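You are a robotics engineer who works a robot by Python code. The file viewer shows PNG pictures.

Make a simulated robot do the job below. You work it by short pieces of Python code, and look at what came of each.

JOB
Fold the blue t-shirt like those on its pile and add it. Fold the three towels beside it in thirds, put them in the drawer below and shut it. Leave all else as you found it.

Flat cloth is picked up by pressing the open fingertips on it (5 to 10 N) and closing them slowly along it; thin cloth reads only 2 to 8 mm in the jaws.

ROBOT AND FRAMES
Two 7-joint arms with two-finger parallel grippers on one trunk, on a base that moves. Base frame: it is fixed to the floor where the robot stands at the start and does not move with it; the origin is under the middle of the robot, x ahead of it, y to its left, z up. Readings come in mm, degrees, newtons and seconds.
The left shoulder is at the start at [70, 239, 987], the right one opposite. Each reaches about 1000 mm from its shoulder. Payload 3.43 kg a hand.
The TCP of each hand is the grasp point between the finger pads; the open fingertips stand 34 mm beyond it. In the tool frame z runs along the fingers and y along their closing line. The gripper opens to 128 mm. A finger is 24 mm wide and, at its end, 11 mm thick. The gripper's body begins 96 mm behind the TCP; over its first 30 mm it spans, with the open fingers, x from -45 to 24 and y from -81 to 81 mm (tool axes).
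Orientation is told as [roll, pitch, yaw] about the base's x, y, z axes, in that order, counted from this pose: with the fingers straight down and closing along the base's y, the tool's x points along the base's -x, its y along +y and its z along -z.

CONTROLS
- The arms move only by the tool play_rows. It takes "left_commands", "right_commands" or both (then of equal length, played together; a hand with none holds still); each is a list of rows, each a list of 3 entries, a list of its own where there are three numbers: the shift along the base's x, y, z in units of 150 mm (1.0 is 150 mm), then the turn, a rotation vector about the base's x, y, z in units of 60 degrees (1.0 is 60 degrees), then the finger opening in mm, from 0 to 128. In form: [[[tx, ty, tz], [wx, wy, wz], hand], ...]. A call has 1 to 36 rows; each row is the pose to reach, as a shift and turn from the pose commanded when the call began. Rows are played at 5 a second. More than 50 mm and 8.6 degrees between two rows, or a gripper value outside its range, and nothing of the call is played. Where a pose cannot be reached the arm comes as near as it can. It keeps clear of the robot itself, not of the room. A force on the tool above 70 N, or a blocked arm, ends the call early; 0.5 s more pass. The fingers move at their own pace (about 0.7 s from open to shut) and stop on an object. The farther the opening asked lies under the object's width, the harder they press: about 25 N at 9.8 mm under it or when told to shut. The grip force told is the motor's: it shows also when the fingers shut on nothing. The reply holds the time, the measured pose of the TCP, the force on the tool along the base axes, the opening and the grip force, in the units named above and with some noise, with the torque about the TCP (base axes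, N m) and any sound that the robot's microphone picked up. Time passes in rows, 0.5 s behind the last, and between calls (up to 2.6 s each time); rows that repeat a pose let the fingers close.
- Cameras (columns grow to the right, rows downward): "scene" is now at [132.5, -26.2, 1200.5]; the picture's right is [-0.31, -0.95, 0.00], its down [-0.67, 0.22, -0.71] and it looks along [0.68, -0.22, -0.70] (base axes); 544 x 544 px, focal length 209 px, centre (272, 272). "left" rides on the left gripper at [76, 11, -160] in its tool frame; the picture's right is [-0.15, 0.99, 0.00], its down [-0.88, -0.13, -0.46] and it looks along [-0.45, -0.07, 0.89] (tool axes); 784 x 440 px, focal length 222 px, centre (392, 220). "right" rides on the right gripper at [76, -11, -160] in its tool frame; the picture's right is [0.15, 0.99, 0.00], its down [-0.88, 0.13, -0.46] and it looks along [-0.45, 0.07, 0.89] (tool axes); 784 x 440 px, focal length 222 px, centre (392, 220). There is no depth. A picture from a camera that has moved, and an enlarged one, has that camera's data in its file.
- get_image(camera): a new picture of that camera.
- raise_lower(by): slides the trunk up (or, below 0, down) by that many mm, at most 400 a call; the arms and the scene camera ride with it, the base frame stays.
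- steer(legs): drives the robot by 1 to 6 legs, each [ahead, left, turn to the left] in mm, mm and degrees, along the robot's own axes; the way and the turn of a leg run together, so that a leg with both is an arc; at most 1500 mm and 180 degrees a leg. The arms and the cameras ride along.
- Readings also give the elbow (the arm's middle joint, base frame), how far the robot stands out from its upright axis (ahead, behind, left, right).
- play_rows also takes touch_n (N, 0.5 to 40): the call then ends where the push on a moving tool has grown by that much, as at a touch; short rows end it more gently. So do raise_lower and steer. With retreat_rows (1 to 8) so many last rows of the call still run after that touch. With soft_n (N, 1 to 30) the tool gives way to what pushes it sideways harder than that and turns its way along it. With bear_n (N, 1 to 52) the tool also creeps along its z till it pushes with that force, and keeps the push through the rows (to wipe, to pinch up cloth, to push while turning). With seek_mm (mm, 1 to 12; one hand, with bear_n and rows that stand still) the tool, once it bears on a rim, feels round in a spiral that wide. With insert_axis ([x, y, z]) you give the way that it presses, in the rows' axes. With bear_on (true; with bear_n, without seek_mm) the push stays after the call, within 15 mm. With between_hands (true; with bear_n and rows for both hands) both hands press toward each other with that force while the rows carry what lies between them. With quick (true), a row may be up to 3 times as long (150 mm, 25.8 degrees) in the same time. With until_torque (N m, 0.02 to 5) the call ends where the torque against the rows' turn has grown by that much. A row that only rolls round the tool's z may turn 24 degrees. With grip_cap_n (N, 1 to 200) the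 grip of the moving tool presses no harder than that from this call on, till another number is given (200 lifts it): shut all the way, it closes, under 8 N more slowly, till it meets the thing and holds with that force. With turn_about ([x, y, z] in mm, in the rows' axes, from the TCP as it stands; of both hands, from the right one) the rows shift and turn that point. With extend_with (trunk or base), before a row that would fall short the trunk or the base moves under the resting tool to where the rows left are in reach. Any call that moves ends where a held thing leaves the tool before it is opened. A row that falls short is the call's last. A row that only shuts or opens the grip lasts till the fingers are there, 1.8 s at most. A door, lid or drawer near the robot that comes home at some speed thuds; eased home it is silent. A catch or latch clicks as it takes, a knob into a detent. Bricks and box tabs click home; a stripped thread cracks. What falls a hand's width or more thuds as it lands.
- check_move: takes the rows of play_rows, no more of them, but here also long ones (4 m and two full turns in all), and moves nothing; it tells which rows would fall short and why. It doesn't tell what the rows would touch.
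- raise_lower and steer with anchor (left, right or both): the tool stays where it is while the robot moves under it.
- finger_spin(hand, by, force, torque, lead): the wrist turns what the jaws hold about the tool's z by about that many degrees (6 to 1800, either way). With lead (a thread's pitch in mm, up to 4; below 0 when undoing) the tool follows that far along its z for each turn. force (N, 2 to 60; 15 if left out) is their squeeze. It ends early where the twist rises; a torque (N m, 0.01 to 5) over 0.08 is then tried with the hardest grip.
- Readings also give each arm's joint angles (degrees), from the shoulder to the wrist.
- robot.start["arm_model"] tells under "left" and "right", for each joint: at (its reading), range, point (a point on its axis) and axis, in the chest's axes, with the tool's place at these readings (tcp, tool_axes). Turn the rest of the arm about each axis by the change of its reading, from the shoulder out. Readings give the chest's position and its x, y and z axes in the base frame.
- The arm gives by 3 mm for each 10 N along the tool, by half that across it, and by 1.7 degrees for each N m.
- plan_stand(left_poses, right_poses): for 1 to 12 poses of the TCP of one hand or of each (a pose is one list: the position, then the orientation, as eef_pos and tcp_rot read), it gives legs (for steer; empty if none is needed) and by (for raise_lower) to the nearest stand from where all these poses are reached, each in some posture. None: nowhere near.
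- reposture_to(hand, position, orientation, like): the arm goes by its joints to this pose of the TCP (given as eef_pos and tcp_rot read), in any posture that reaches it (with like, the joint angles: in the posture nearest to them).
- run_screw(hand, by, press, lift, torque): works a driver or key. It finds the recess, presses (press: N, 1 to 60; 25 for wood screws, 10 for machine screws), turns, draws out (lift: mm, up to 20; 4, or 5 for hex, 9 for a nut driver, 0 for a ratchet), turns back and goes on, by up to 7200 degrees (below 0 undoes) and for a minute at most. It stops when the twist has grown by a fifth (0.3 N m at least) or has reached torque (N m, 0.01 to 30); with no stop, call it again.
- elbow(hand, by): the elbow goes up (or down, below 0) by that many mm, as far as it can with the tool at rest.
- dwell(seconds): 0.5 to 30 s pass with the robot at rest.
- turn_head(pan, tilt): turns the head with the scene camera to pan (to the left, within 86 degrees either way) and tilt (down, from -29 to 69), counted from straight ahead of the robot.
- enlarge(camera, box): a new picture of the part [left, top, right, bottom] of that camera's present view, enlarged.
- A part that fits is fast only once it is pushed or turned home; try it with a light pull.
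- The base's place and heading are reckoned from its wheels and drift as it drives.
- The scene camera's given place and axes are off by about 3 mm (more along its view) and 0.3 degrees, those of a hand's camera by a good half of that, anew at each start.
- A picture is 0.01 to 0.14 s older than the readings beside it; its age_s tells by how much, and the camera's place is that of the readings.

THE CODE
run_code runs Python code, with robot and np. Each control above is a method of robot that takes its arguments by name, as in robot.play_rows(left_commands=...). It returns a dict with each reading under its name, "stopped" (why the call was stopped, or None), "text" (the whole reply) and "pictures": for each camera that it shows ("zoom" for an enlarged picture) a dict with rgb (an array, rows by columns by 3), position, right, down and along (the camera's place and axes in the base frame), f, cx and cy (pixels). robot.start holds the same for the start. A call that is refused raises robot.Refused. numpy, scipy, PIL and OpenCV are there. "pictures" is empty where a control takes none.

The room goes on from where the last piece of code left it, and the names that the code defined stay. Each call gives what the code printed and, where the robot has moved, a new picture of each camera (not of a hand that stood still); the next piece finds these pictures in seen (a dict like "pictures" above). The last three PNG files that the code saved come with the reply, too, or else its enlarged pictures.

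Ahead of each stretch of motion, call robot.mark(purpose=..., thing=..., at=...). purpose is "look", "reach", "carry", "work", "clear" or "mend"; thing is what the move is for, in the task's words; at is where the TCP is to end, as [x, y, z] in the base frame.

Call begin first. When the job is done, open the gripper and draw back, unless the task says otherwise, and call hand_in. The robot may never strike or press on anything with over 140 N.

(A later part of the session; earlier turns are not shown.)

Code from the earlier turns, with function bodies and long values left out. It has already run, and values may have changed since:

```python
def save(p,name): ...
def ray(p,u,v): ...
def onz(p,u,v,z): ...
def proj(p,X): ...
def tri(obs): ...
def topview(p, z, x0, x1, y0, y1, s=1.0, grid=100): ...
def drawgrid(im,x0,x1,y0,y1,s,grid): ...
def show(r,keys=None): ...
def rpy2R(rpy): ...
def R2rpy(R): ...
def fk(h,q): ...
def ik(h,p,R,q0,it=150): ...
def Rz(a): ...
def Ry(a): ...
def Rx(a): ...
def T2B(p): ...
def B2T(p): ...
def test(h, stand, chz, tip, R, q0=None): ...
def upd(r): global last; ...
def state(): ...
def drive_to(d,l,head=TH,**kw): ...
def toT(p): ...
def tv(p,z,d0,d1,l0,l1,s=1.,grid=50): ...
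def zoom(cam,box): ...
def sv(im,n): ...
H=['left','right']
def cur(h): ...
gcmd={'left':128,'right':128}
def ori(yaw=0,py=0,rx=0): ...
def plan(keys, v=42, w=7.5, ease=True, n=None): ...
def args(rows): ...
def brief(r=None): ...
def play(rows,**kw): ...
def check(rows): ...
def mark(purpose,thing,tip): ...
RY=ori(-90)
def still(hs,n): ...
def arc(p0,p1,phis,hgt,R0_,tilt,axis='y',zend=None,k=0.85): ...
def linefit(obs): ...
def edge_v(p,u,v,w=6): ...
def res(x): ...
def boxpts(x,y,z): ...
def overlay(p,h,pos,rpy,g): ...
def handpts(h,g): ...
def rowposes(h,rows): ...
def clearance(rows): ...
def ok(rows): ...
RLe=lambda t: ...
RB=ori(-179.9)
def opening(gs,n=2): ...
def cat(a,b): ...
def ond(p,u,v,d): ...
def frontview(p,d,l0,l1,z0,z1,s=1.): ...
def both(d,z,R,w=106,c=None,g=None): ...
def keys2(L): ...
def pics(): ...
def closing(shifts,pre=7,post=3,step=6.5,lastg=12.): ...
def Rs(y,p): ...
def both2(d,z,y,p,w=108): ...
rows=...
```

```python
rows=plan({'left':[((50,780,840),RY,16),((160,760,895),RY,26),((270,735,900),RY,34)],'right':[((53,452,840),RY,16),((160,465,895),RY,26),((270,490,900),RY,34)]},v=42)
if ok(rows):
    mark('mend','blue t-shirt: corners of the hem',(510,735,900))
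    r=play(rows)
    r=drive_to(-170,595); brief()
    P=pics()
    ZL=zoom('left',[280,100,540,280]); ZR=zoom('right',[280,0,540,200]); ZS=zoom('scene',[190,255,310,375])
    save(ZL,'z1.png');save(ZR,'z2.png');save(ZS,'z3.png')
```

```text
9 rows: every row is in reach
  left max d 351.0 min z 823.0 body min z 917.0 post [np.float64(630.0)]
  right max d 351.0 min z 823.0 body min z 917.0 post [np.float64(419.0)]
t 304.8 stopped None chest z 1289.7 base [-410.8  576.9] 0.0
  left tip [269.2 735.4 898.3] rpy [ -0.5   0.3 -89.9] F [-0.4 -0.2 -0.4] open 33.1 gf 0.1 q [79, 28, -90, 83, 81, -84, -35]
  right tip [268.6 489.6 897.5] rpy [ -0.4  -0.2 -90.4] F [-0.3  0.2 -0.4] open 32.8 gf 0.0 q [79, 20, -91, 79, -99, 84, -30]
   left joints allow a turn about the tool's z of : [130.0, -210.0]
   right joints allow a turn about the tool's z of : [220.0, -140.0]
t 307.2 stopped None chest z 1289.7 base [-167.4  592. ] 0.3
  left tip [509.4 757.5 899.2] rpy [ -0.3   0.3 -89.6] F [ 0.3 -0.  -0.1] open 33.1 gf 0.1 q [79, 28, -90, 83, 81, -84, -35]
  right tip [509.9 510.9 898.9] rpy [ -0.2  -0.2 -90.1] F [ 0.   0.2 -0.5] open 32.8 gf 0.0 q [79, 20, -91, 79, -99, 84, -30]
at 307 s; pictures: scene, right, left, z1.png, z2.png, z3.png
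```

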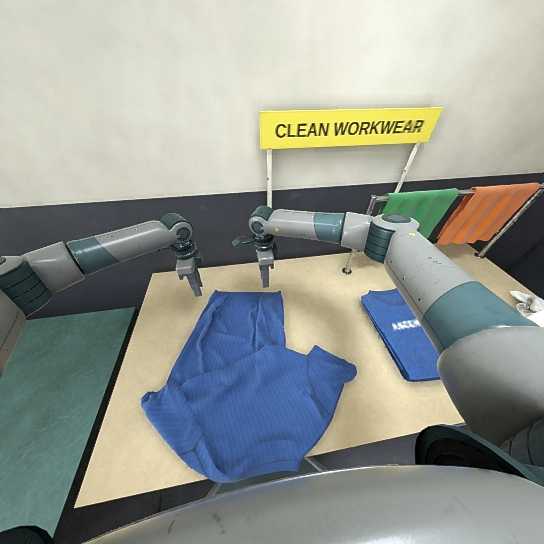

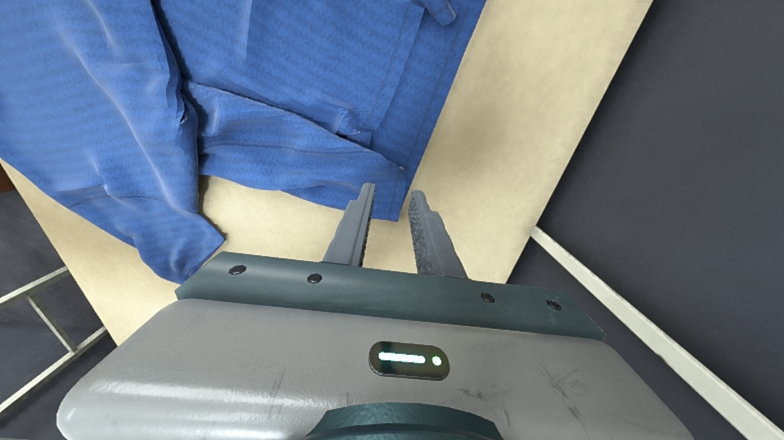

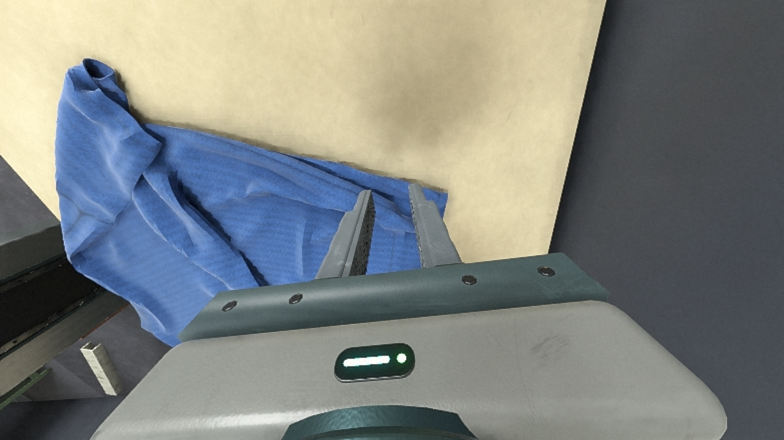

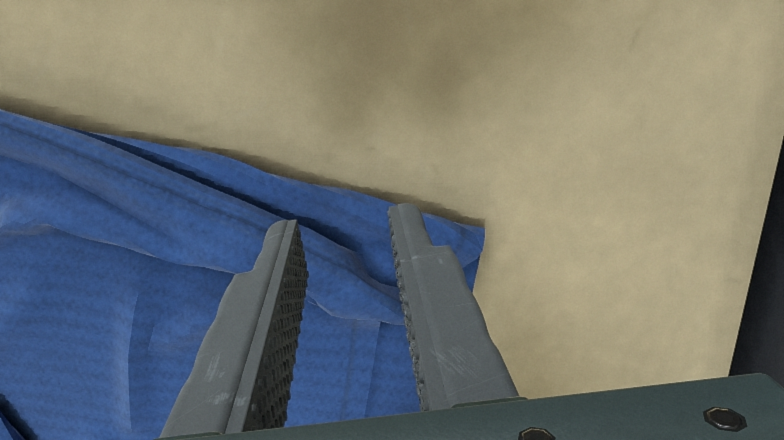

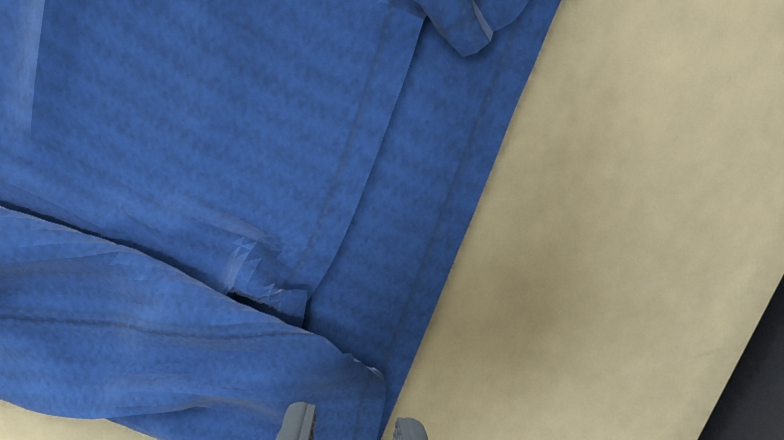

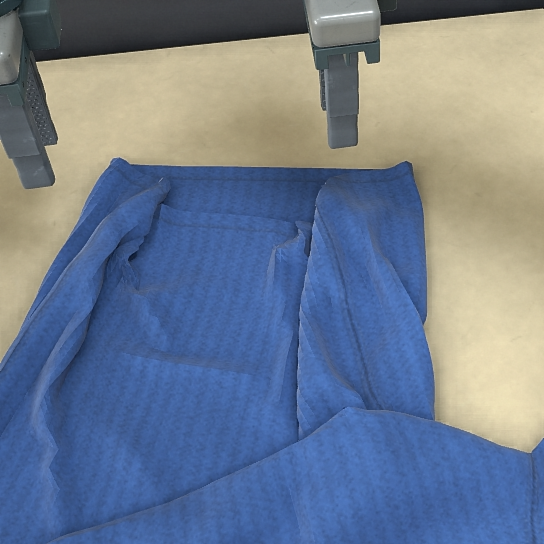

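```python
print(tri([(toT(ZR),378,372),(toT(ZS),330,179)]),tri([(toT(ZR),470,54),(toT(ZS),168,181)]),tri([(toT(ZR),300,331),(toT(ZS),321,212)]))
sv(np.hstack([tv(ZS,812,380,600,430,800,2.5)]),'t1.png')
sv(np.hstack([tv(P['right'],812,380,600,430,800,2.5)]),'t2.png')
sv(np.hstack([tv(ZL,812,380,600,430,800,2.5)]),'t3.png')
```

```text
(array([522.4, 522.1, 813.5]), [np.float64(3.042045857380176), np.float64(3.0420458573801255)]) (array([540.2, 668.2, 815.7]), [np.float64(4.473744523858456), np.float64(4.47374452385849)]) (array([477.4, 538.1, 824.2]), [np.float64(0.8080643718646797), np.float64(0.8080643718649634)])
at 307 s; pictures: t1.png, t2.png, t3.png
```

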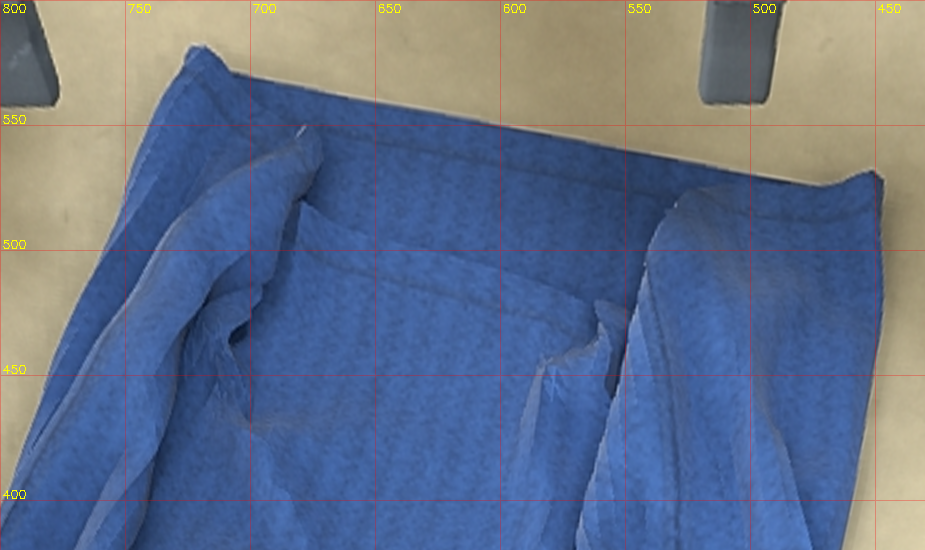

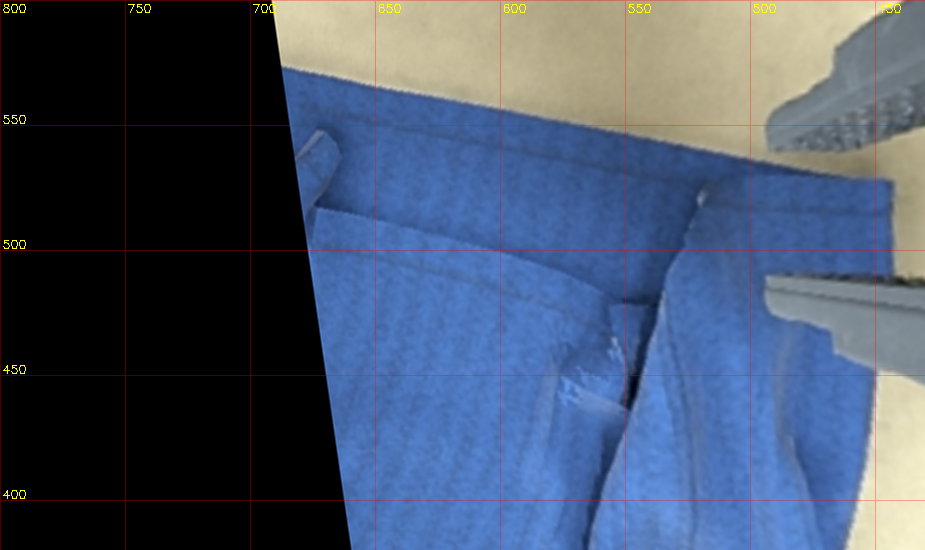

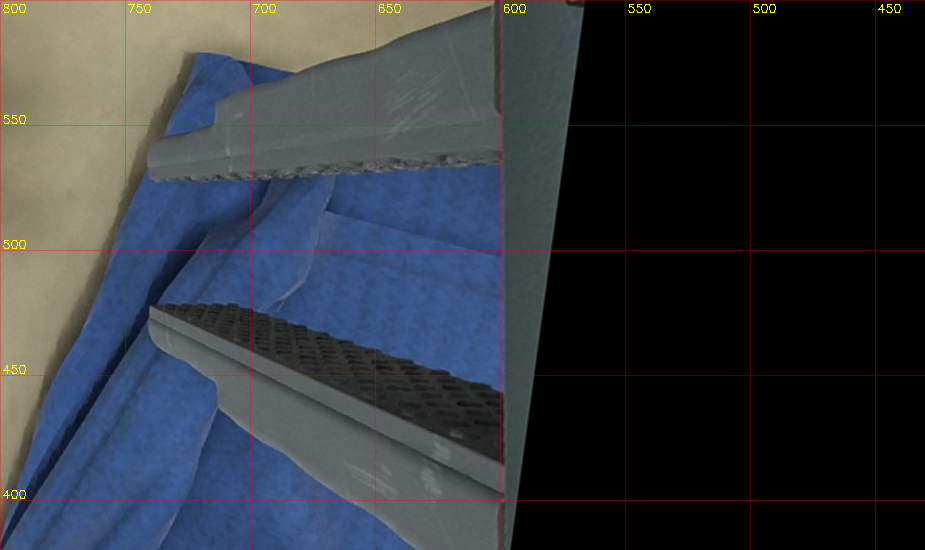

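```python
RLc=Rx(-8)@RB; RRc=Rx(8)@RB
rows=plan({'left':[((524,705,870),Rx(-6)@ori(-160),46),((527,688,835),RLc,46),((528,684,810),RLc,46)],'right':[((503,515,870),Rx(6)@ori(-160),42),((503,524,835),RRc,42),((503,527,809),RRc,42)]},v=26,w=8)
for h in H:
    l=rows[h][-1]; rows[h]+= [[l[0],l[1],g] for g in (24.,0.,0.)]
if ok(rows):
    r=play(rows)
    save(zoom('left',[300,130,480,260]),'z1.png'); save(zoom('right',[300,130,480,260]),'z2.png'); save(zoom('scene',[200,255,290,345]),'z3.png')
```

```text
18 rows: every row is in reach
  left max d 627.0 min z 805.0 body min z 898.0 post [np.float64(511.0)]
  right max d 601.0 min z 805.0 body min z 897.0 post [np.float64(306.0)]
t 312.2 stopped None chest z 1290.6 base [-167.1  592.1] 0.3
  left tip [529.5 683.5 808.9] rpy [   8.1   -0.2 -180. ] F [ 0.2 -0.7  0.8] open 2.3 gf 24.8 q [72, 20, -92, 70, 82, -71, -130]
  right tip [504.4 526.5 807.9] rpy [  -8.    -0.3 -180. ] F [-0.2 -0.2 -0.1] open 2.7 gf 24.8 q [68, 21, -85, 76, -105, 76, 54]
   left_mean force : [0.04, -0.6, 0.58]
   right_mean force : [-0.4, -0.15, -0.1]
   left joints allow a turn about the tool's z of : [40.0, -310.0]
   right joints allow a turn about the tool's z of : [120.0, -220.0]
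at 312 s; pictures: scene, right, left, z1.png, z2.png, z3.png
```

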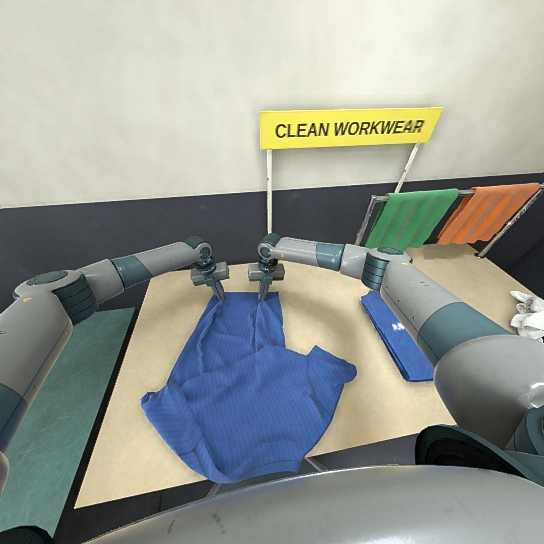

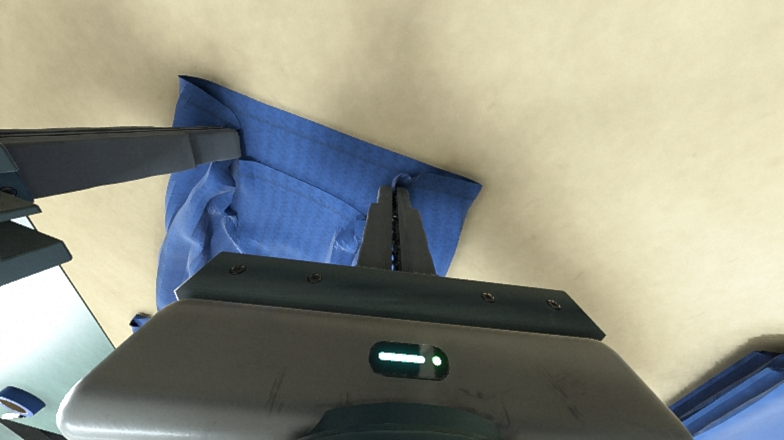

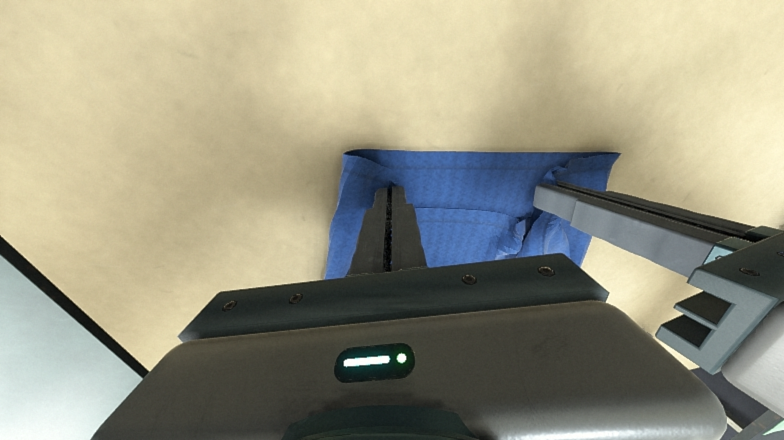

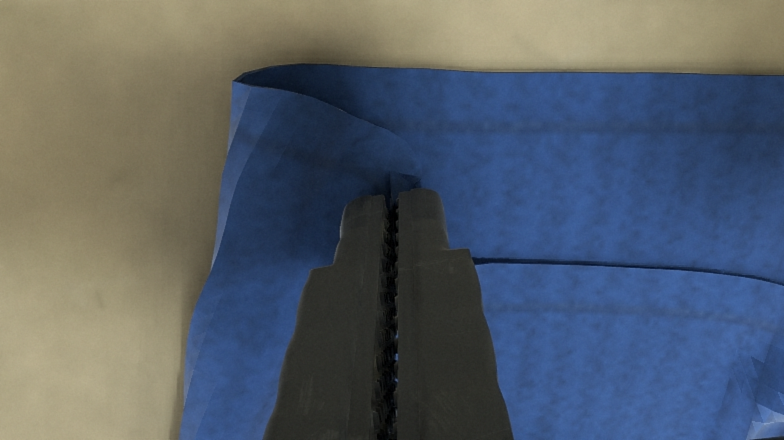

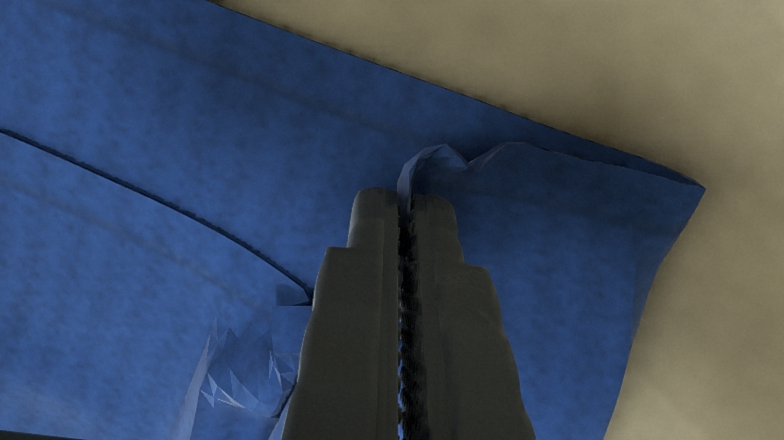

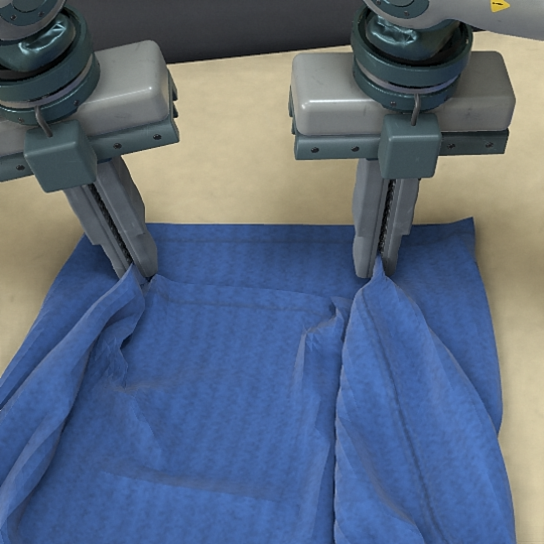

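```python
cl=602
rows=plan({'left':[((515,720,860),Rx(-8)@RB),((450,785,980),Rx(-10)@RB),((250,797,1230),Rx(-10)@RB)],'right':[((495,490,860),Rx(8)@RB),((440,420,980),Rx(10)@RB),((250,407,1230),Rx(10)@RB)]},v=28)
if ok(rows):
    mark('mend','blue t-shirt: lift the hem and lay the shirt out flat',(650,810,820))
    r=play(rows)
```

```text
21 rows: every row is in reach
  left max d 625.0 min z 819.0 body min z 911.0 post [np.float64(520.0)]
  right max d 602.0 min z 818.0 body min z 911.0 post [np.float64(240.0)]
t 317.7 stopped None chest z 1289.9 base [-167.1  592.1] 0.3
  left tip [ 249.5  796.7 1230.5] rpy [   9.7   -0.1 -179.8] F [ 0.4 -1.1 -0.5] open 2.3 gf 25.0 q [109, 52, -74, 128, 120, -96, -98]
  right tip [ 249.6  407.4 1230.1] rpy [  -9.9    0.3 -180. ] F [ 0.3  0.6 -1.7] open 2.7 gf 24.8 q [102, 49, -65, 129, -61, 100, 88]
   left joints allow a turn about the tool's z of : [80.0, -300.0]
   right joints allow a turn about the tool's z of : [90.0, -260.0]
at 318 s; pictures: scene, right, left
```

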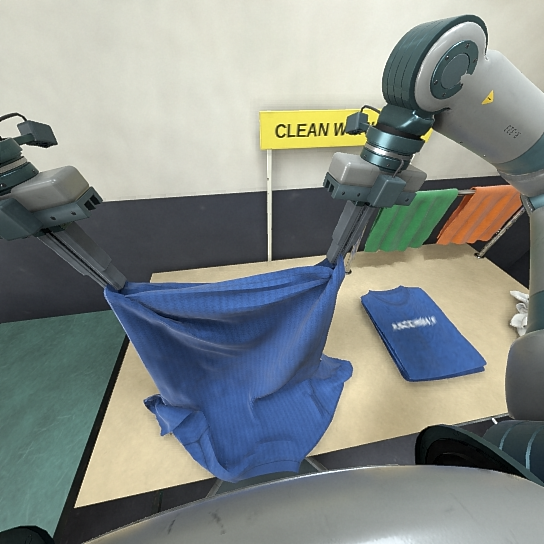

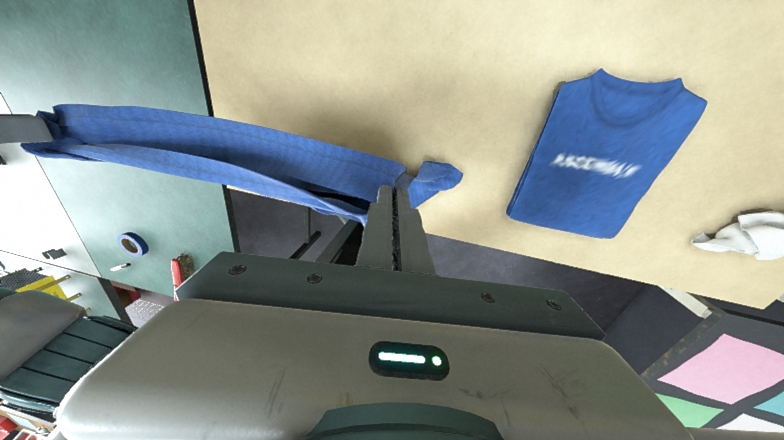

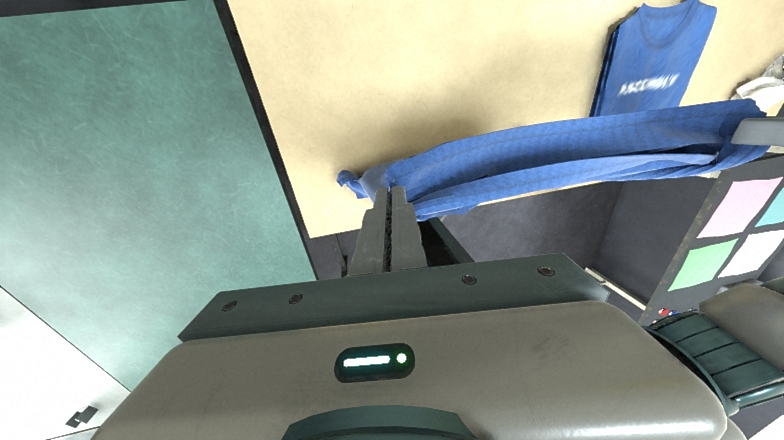

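```python
rows=plan({'left':[((250,835,1235),Rx(-12)@RB)],'right':[((250,369,1235),Rx(12)@RB)]},v=6,ease=False)
if ok(rows):
    r=play(rows,touch_n=3)
    save(zoom('scene',[70,230,370,530]),'z3.png')
```

```text
7 rows: every row is in reach
  left max d 348.0 min z 1229.0 body min z 1321.0 post [None]
  right max d 348.0 min z 1229.0 body min z 1320.0 post [None]
t 320.9 stopped stopped in row 7 (right hand): the force on the tool changed by as much as was asked; the commanded pose now lies on the row's line, as far along as the tool got chest z 1289.9 base [-167.1  592.1] 0.3
  left tip [ 249.7  831.9 1234.6] rpy [ 12.    0.3 179.9] F [ 0.1 -3.3 -0.7] open 2.3 gf 24.8 q [107, 58, -71, 128, 121, -98, -104]
  right tip [ 249.6  372.2 1235.1] rpy [ -12.3    0.1 -179.8] F [-0.3  2.8 -1.5] open 3.1 gf 25.0 q [100, 55, -62, 128, -60, 101, 81]
   left joints allow a turn about the tool's z of : [70.0, -290.0]
   right joints allow a turn about the tool's z of : [100.0, -260.0]
   stopped in row 7 (right hand) : the force on the tool changed by as much as was asked; the commanded pose now lies on the row's line, as far along as the tool got
at 321 s; pictures: scene, right, left, z3.png
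```

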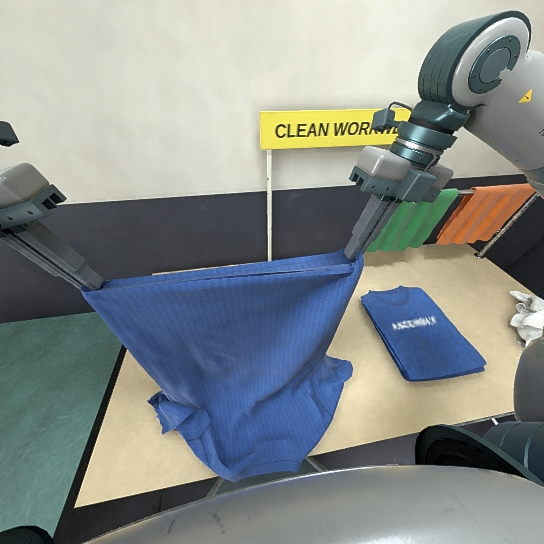

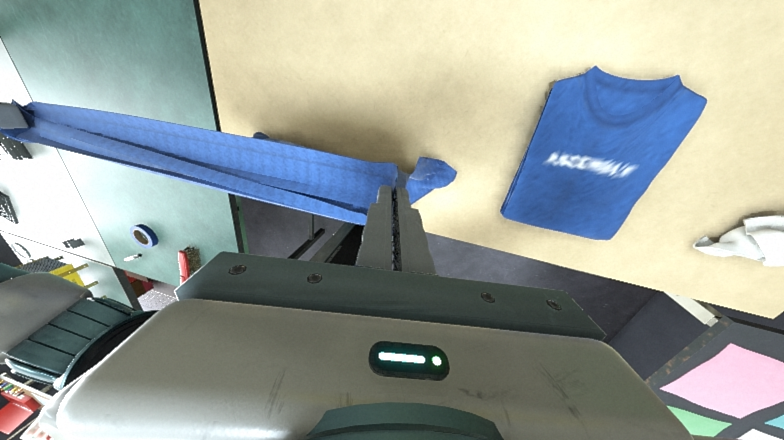

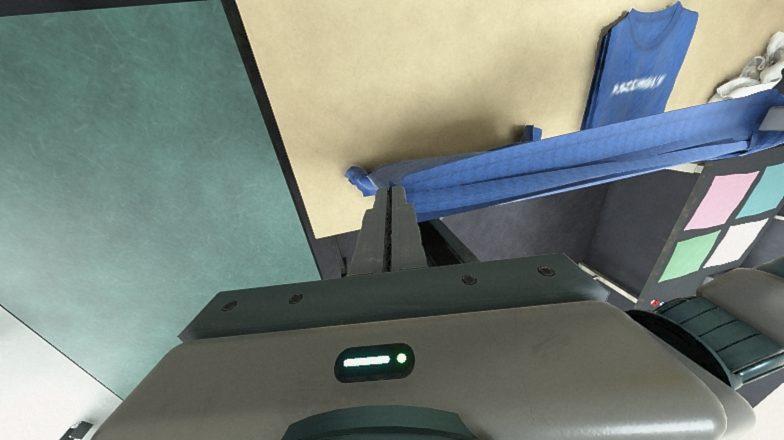

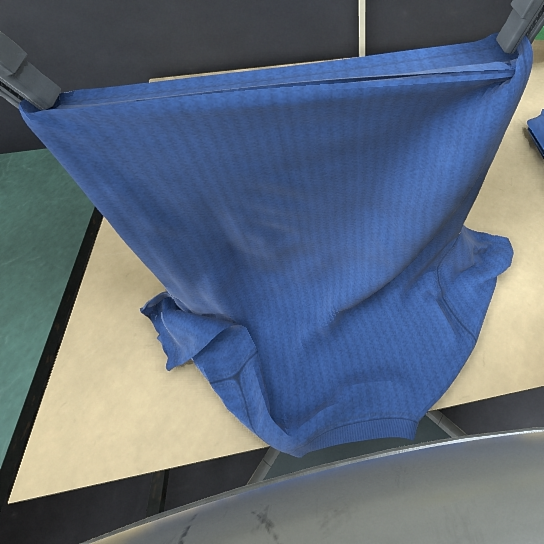

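```python
def hem(d,z,p,ln,w=227): return ((d,cl+w,z),Rx(-ln)@Ry(p)@RB),((d,cl-w,z),Rx(ln)@Ry(p)@RB)
rows=plan(keys2([hem(340,1170,0,12),hem(490,1020,-5,12),hem(610,890,-13,12),hem(660,822,-18,12)]),v=26)
if ok(rows):
    r=play(rows)
    Z=zoom('scene',[110,220,380,490]); save(Z,'z2.png'); sv(tv(Z,805,-80,760,180,1020,1.),'t1.png')
```

```text
24 rows: every row is in reach
  left max d 698.0 min z 816.0 body min z 902.0 post [np.float64(659.0)]
  right max d 698.0 min z 816.0 body min z 902.0 post [np.float64(143.0)]
t 326.8 stopped None chest z 1290.2 base [-167.1  592.1] 0.3
  left tip [659.2 829.  821.4] rpy [  12.6   17.5 -176.1] F [-0.1 -2.4  0.4] open 2.3 gf 25.1 q [70, 29, -84, 58, 78, -56, -150]
  right tip [659.2 374.5 820.8] rpy [-12.1  17.4 176.3] F [-0.7  2.6  0.1] open 3.1 gf 25.0 q [66, 28, -76, 59, -108, 60, 32]
   left joints allow a turn about the tool's z of : [20.0, -330.0]
   right joints allow a turn about the tool's z of : [150.0, -200.0]
at 327 s; pictures: scene, right, left, z2.png, t1.png
```

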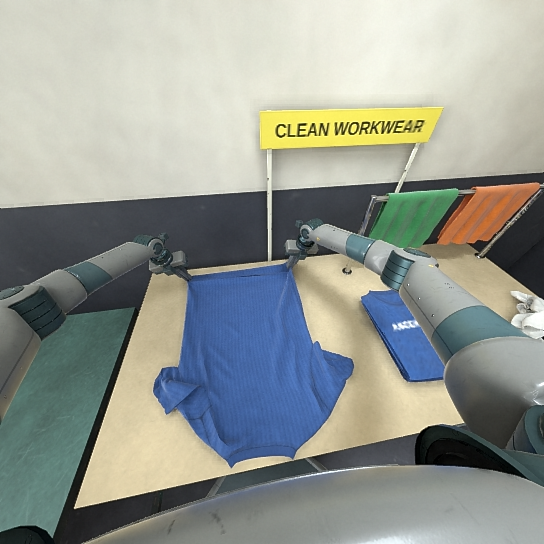

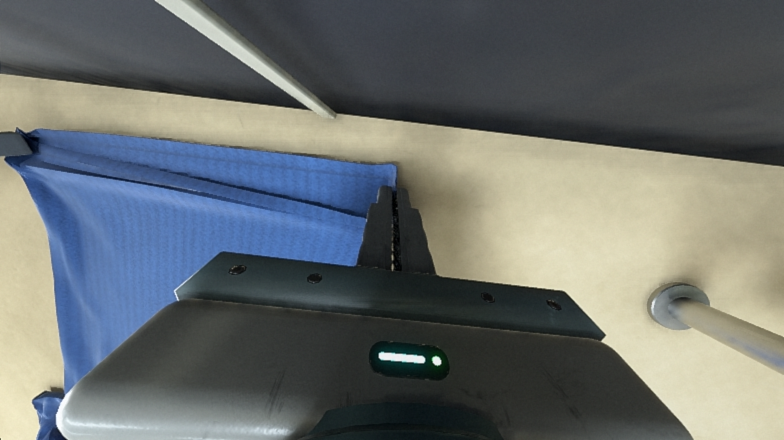

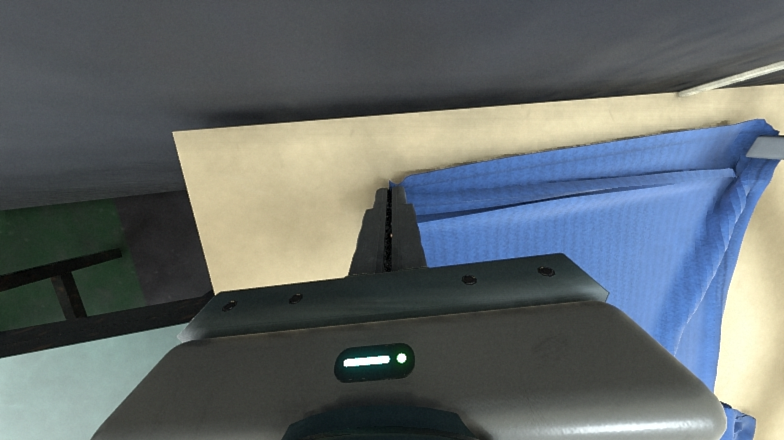

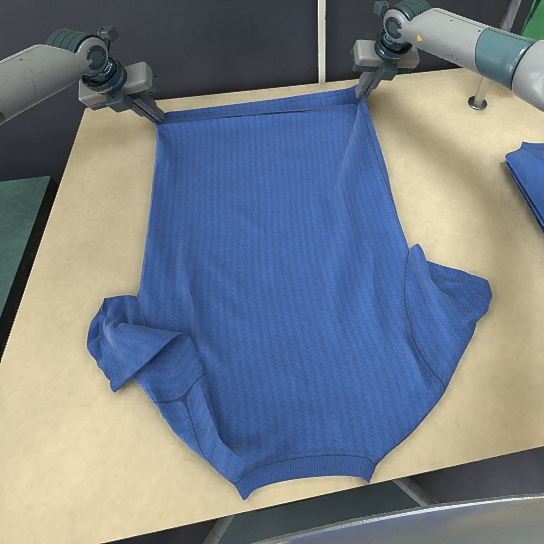

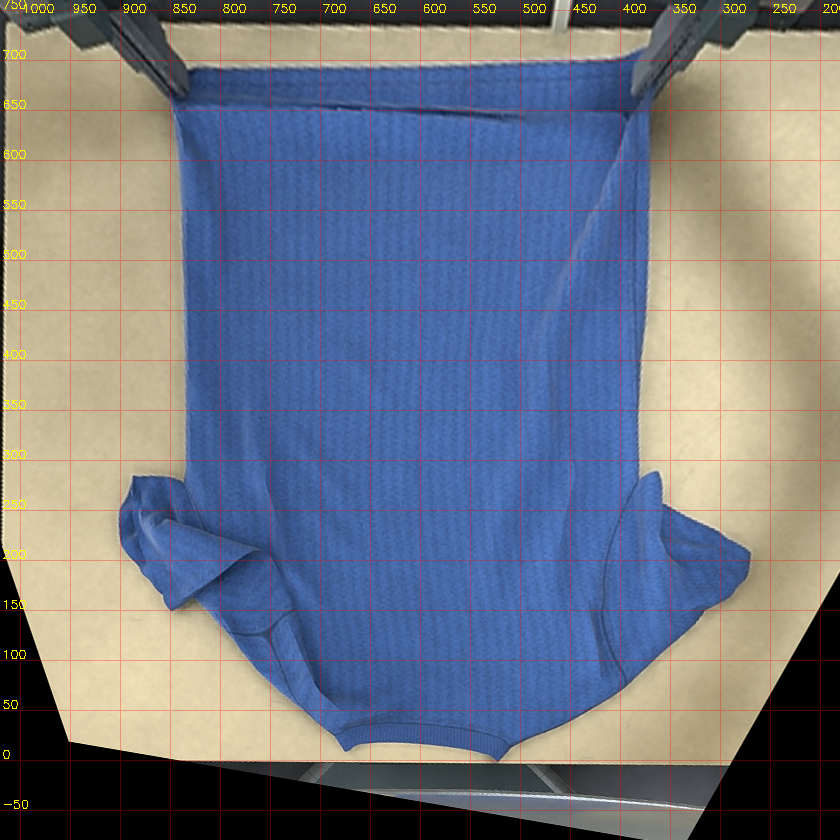

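```python
a={'right':[[[0,0,0],[0,0,0],30.]]*2}
g0=dict(gcmd); gcmd.update(right=30)
b=plan({'right':[((650,368,852),Rx(10)@Ry(-17)@RB,32),((520,450,900),Ry(-8)@RB,40),((300,650,905),RB,50),((160,735,895),RB,52)]},v=42)
gcmd.update(g0); rows=cat(a,b)
if ok(rows):
    mark('reach','blue t-shirt, left sleeve',(205,860,895))
    r=play(rows)
    r=drive_to(-122,712,anchor='left'); brief()
    P=pics()
    ZR=zoom('right',[250,60,530,280]); save(ZR,'z1.png'); sv(tv(P['right'],812,30,380,650,1000,2),'t1.png')
```

```text
20 rows: every row is in reach
  right max d 698.0 min z 812.0 body min z 898.0 post [np.float64(143.0)]
t 332.5 stopped None chest z 1290.4 base [-167.1  592.1] 0.3
  left tip [659.2 830.2 821.1] rpy [  12.5   17.5 -176.1] F [ 0.1 -0.8  0. ] open 2.3 gf 25.1 q [70, 29, -85, 58, 79, -55, -149]
  right tip [160.7 735.2 896. ] rpy [  -0.1    0.  -179.9] F [ 0.2  0.2 -0.4] open 52.3 gf 0.1 q [68, -5, -93, 116, -111, 98, 120]
   right joints allow a turn about the tool's z of : [60.0, -300.0]
t 337.9 stopped stopped in leg 1: the robot was blocked (the scanner: something stands in the base's way); the commanded pose is now the measured one chest z 1290.4 base [-130.4  685.7] 0.2
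  left tip [659.  830.4 821.5] rpy [  12.6   17.5 -175.7] F [ 0.2 -0.8 -0.2] open 2.3 gf 24.6 q [70, 26, -87, 69, 70, -57, -131]
  right tip [197.4 829.  896.1] rpy [  -0.1    0.  -180. ] F [-0.5  0.6 -0.6] open 52.3 gf 0.0 q [68, -5, -93, 115, -111, 98, 120]
   stops so far : 1
   stopped in leg 1 : the robot was blocked (the scanner: something stands in the base's way); the commanded pose is now the measured one
at 338 s; pictures: scene, right, z1.png, t1.png
```

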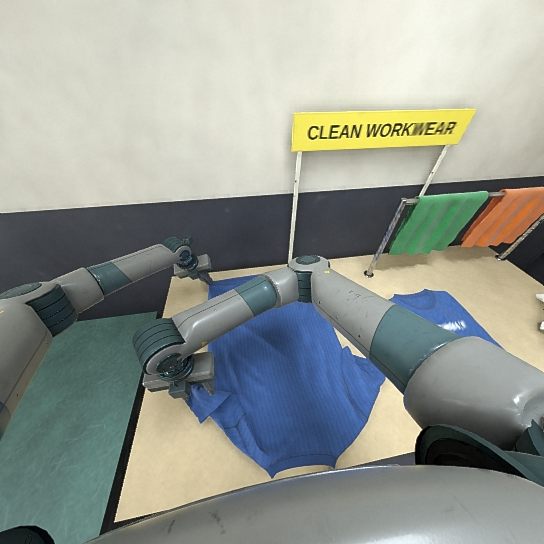

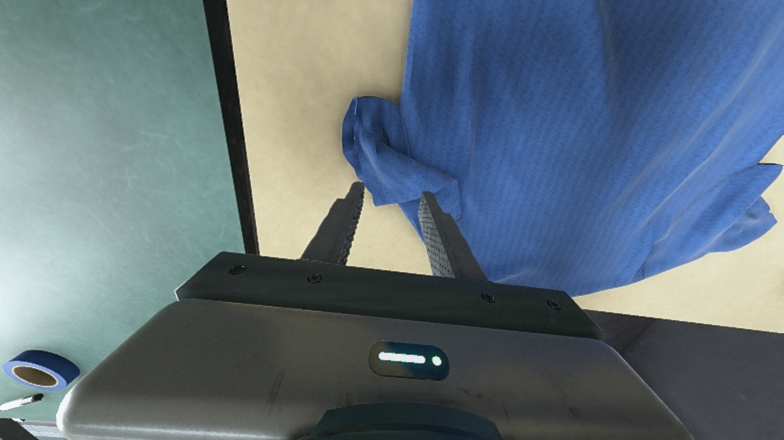

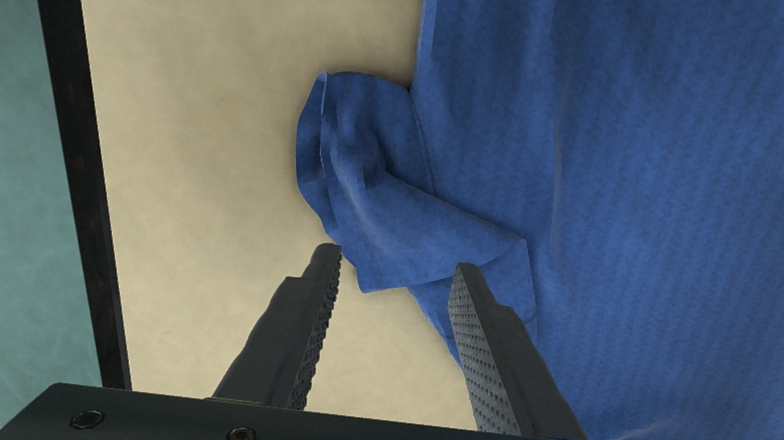

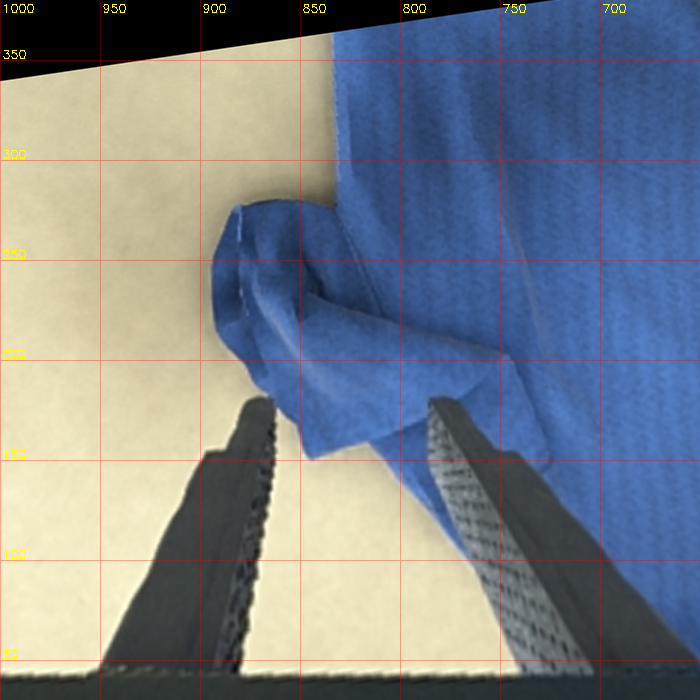

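```python
rows=plan({'right':[((180,836,850),RB,38),((178,838,822),RB,38)]},v=28)
if ok(rows):
    r=play(rows)
    r=play({'right':[[[0,0,0],[0,0,0],g] for g in [38.]*9+[26.,0.,0.]]},bear_n=5)
    save(zoom('right',[300,130,480,260]),'z2.png')
```

```text
5 rows: every row is in reach
  right max d 290.0 min z 822.0 body min z 916.0 post [np.float64(747.0)]
t 339.5 stopped None chest z 1290.4 base [-130.4  685.8] 0.2
  left tip [659.  830.3 821.5] rpy [  12.6   17.5 -175.7] F [ 0.2 -0.8 -0.3] open 2.3 gf 24.6 q [70, 26, -87, 69, 70, -57, -131]
  right tip [177.9 837.9 822. ] rpy [   0.1    0.  -180. ] F [ 0.3  0.7 -0.7] open 38.2 gf 0.1 q [62, -6, -100, 111, -119, 94, 119]
   right joints allow a turn about the tool's z of : [70.0, -300.0]
   stops so far : 1
t 347.4 stopped None chest z 1290.4 base [-130.4  685.7] 0.2
  left tip [658.9 830.2 821.6] rpy [  12.6   17.5 -175.7] F [ 0.2 -0.8 -0.1] open 2.3 gf 25.2 q [70, 26, -87, 69, 70, -57, -131]
  right tip [178.  837.9 804.7] rpy [   0.2    0.2 -180. ] F [-0.1 -1.4  5. ] open 4.3 gf 24.9 q [60, -6, -102, 109, -120, 93, 118]
   left_mean force : [0.22, -0.64, -0.11]
   right_mean force : [0.45, -0.26, 3.55]
   right joints allow a turn about the tool's z of : [70.0, -300.0]
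   stops so far : 1
at 347 s; pictures: scene, right, z2.png
```

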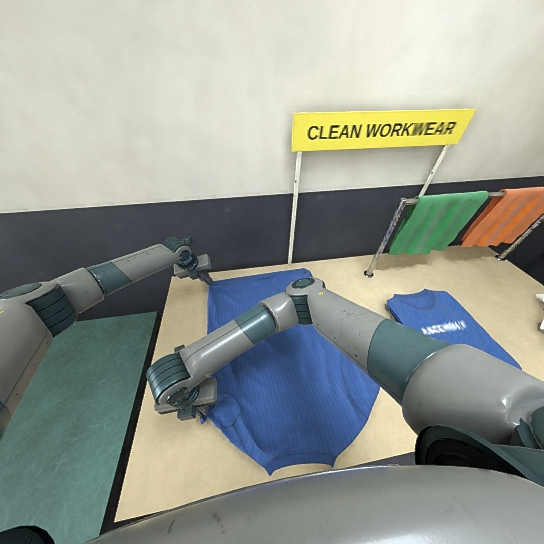

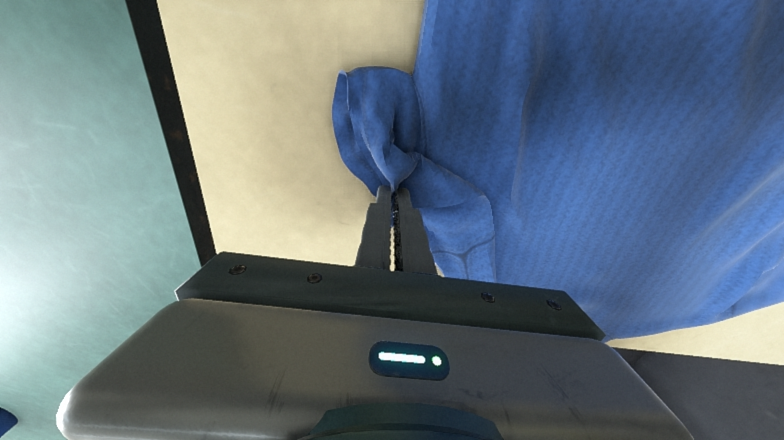

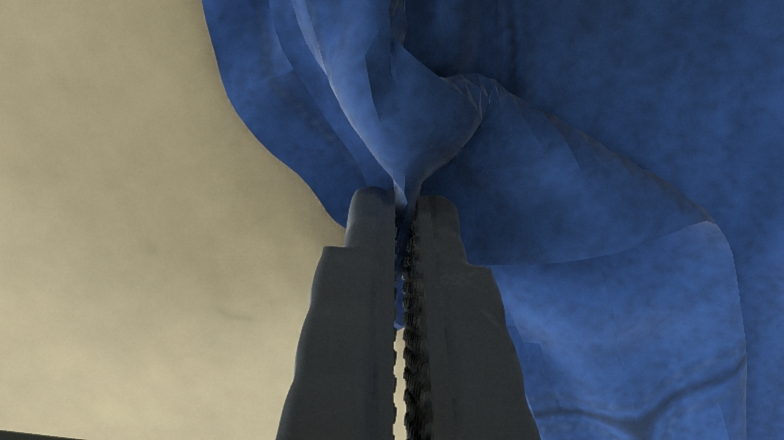

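```python
Rh=lambda ln,p=-22:Rx(ln)@Ry(p)@RB
rows=plan({'left':[((660,825,845),Rh(-10,-19)),((660,795,872),Rh(-5)),((660,742,884),Rh(2,-24)),((660,695,870),Rh(8,-26)),((660,665,846),Rh(12,-27)),((660,656,832),Rh(14,-27))],
           'right':[((180,840,880),RB),((183,810,960),Rx(2)@RB),((186,735,980),Rx(6)@RB),((188,650,948),Rx(12)@RB),((190,580,885),Rx(18)@RB),((190,556,846),Rx(21)@RB)]},v=26)
if ok(rows):
    mark('work','fold the left side of the blue t-shirt',(190,545,825))
    r=play(rows)
    Z=zoom('scene',[150,230,420,500]); save(Z,'z2.png'); sv(tv(Z,805,-80,760,180,1020,1.),'t1.png')
```

```text
21 rows: right hand would fall short: row 14, 15, 16, 17, 18, 19, 20, 21 (row 14: joint 4 at its end (1 is at the shoulder); short by 25.0 mm and 2.0 degrees; another posture of the arm reaches the last pose; with extend_with the robot looks for a place from which the rows are in reach)
  left max d 697.0 min z 820.0 body min z 903.0 post [np.float64(421.0)]
  right max d 288.0 min z 818.0 body min z 912.0 post [np.float64(480.0)]
at 347 s; pictures: scene
```

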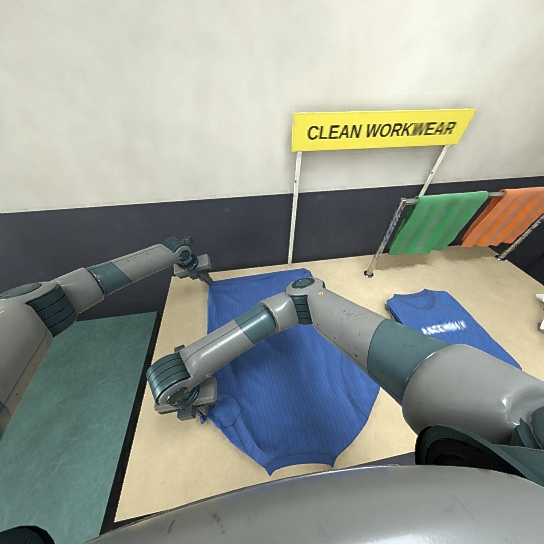

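```python
rows=plan({'left':[((660,825,845),Rh(-10,-19)),((660,795,872),Rh(-5)),((660,742,884),Rh(2,-24)),((660,695,870),Rh(8,-26)),((660,665,846),Rh(12,-27)),((660,656,832),Rh(14,-27))],
           'right':[((180,840,880),RB),((183,810,960),Rh(2,6)),((186,735,980),Rh(6,14)),((188,650,948),Rh(11,21)),((190,580,885),Rh(16,23)),((190,556,846),Rh(19,23))]},v=26)
if ok(rows):
    mark('work','fold the left side of the blue t-shirt',(190,545,825))
    r=play(rows)
    Z=zoom('scene',[150,230,420,500]); save(Z,'z2.png'); sv(tv(Z,805,-80,760,180,1020,1.),'t1.png')
```

```text
21 rows: every row is in reach
  left max d 697.0 min z 820.0 body min z 903.0 post [np.float64(421.0)]
  right max d 366.0 min z 818.0 body min z 912.0 post [np.float64(436.0)]
t 352.9 stopped None chest z 1290.5 base [-130.4  685.7] 0.2
  left tip [660.8 655.  832.5] rpy [-15.8  26.2 173. ] F [ 0.   0.5 -0.3] open 2.3 gf 25.0 q [73, -5, -99, 53, 49, -74, -114]
  right tip [190.4 555.6 844.9] rpy [ -20.9  -21.6 -171.9] F [ 0.9  0.7 -1. ] open 4.3 gf 24.7 q [49, 48, -77, 127, -95, 80, 70]
   left joints allow a turn about the tool's z of : [60.0, -320.0]
   right joints allow a turn about the tool's z of : [100.0, -240.0]
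   stops so far : 1
at 353 s; pictures: scene, right, left, z2.png, t1.png
```

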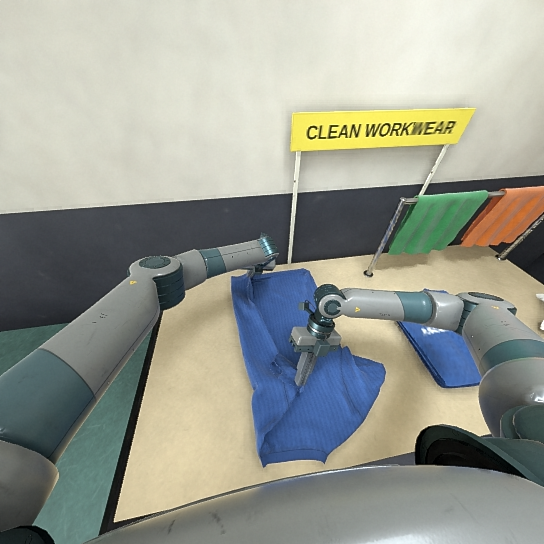

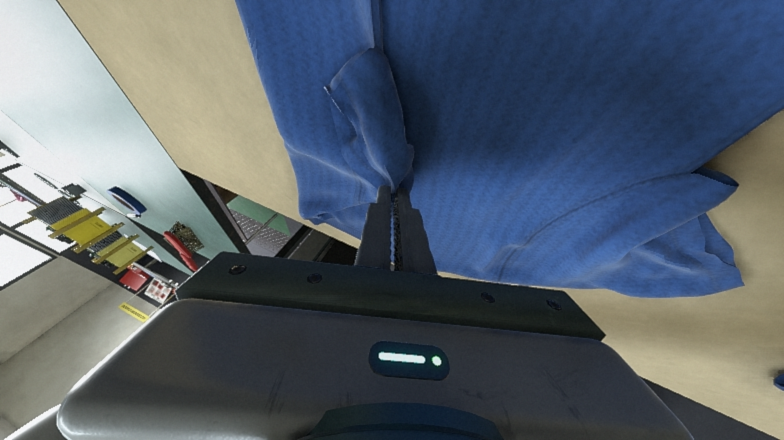

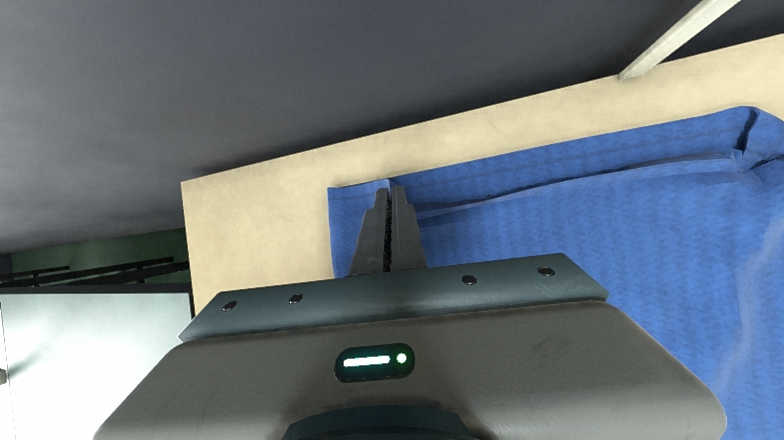

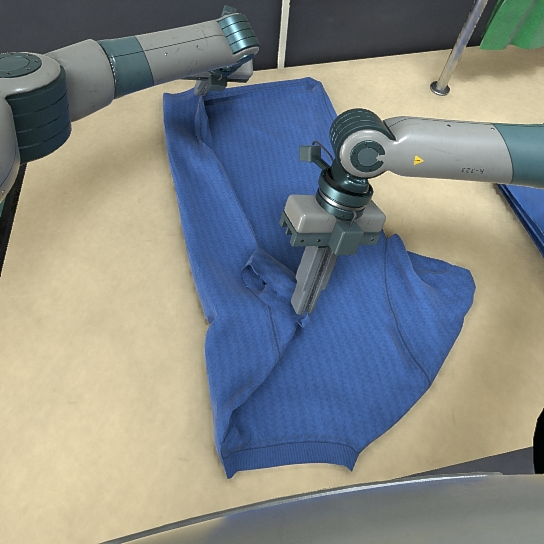

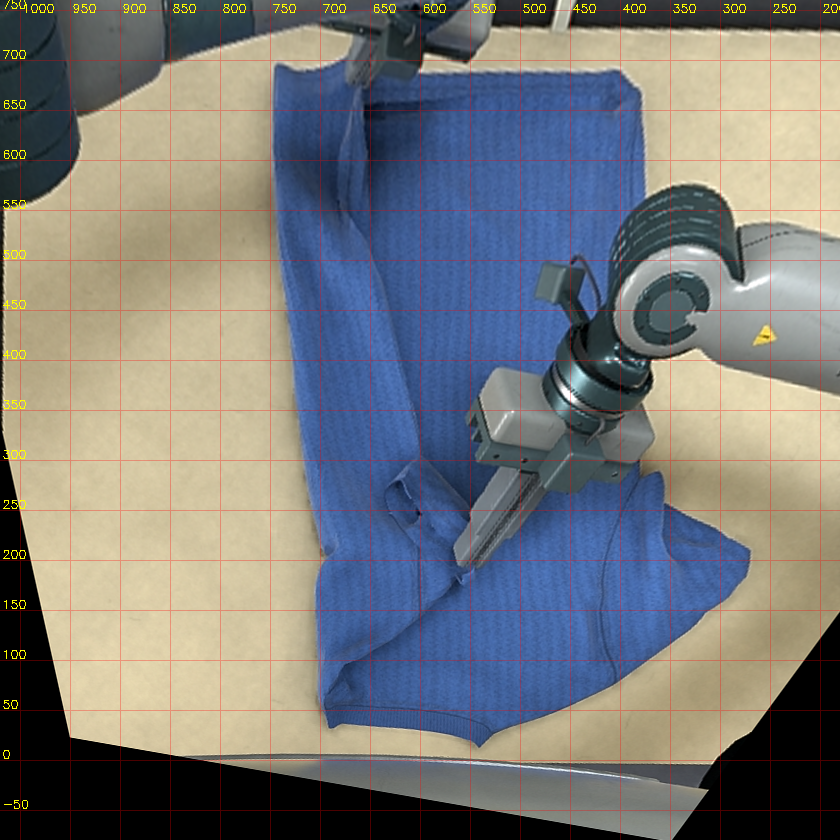

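```python
rows=plan({'left':[((660,700,872),Rh(8,-26)),((660,780,876),Rh(-2,-23)),((660,822,846),Rh(-8,-20)),((660,832,828),Rh(-10,-19))],
           'right':[((188,650,930),Rh(14,21)),((180,770,925),Rh(14,12)),((168,860,860),Rh(16,4)),((160,895,828),Rh(18,0))]},v=26)
if ok(rows):
    mark('mend','blue t-shirt: unroll the left shoulder',(160,895,828))
    r=play(rows)
    Z=zoom('scene',[150,230,420,500]); save(Z,'z2.png'); sv(tv(Z,805,-80,760,180,1020,1.),'t1.png')
```

```text
18 rows: every row is in reach
  left max d 694.0 min z 822.0 body min z 908.0 post [np.float64(423.0)]
  right max d 366.0 min z 825.0 body min z 912.0 post [np.float64(442.0)]
t 357.8 stopped None chest z 1289.8 base [-130.4  685.8] 0.2
  left tip [659.9 832.5 827.7] rpy [  10.9   18.8 -176.5] F [-0.2 -0.8  0.4] open 2.3 gf 25.4 q [70, 26, -87, 71, 67, -58, -130]
  right tip [159.7 894.9 827.8] rpy [ -17.9   -0.1 -180. ] F [-0.1 -0.1 -0.9] open 4.3 gf 24.9 q [53, -2, -95, 116, -133, 87, 116]
   left joints allow a turn about the tool's z of : [40.0, -330.0]
   right joints allow a turn about the tool's z of : [80.0, -330.0]
   stops so far : 1
at 358 s; pictures: scene, right, left, z2.png, t1.png
```

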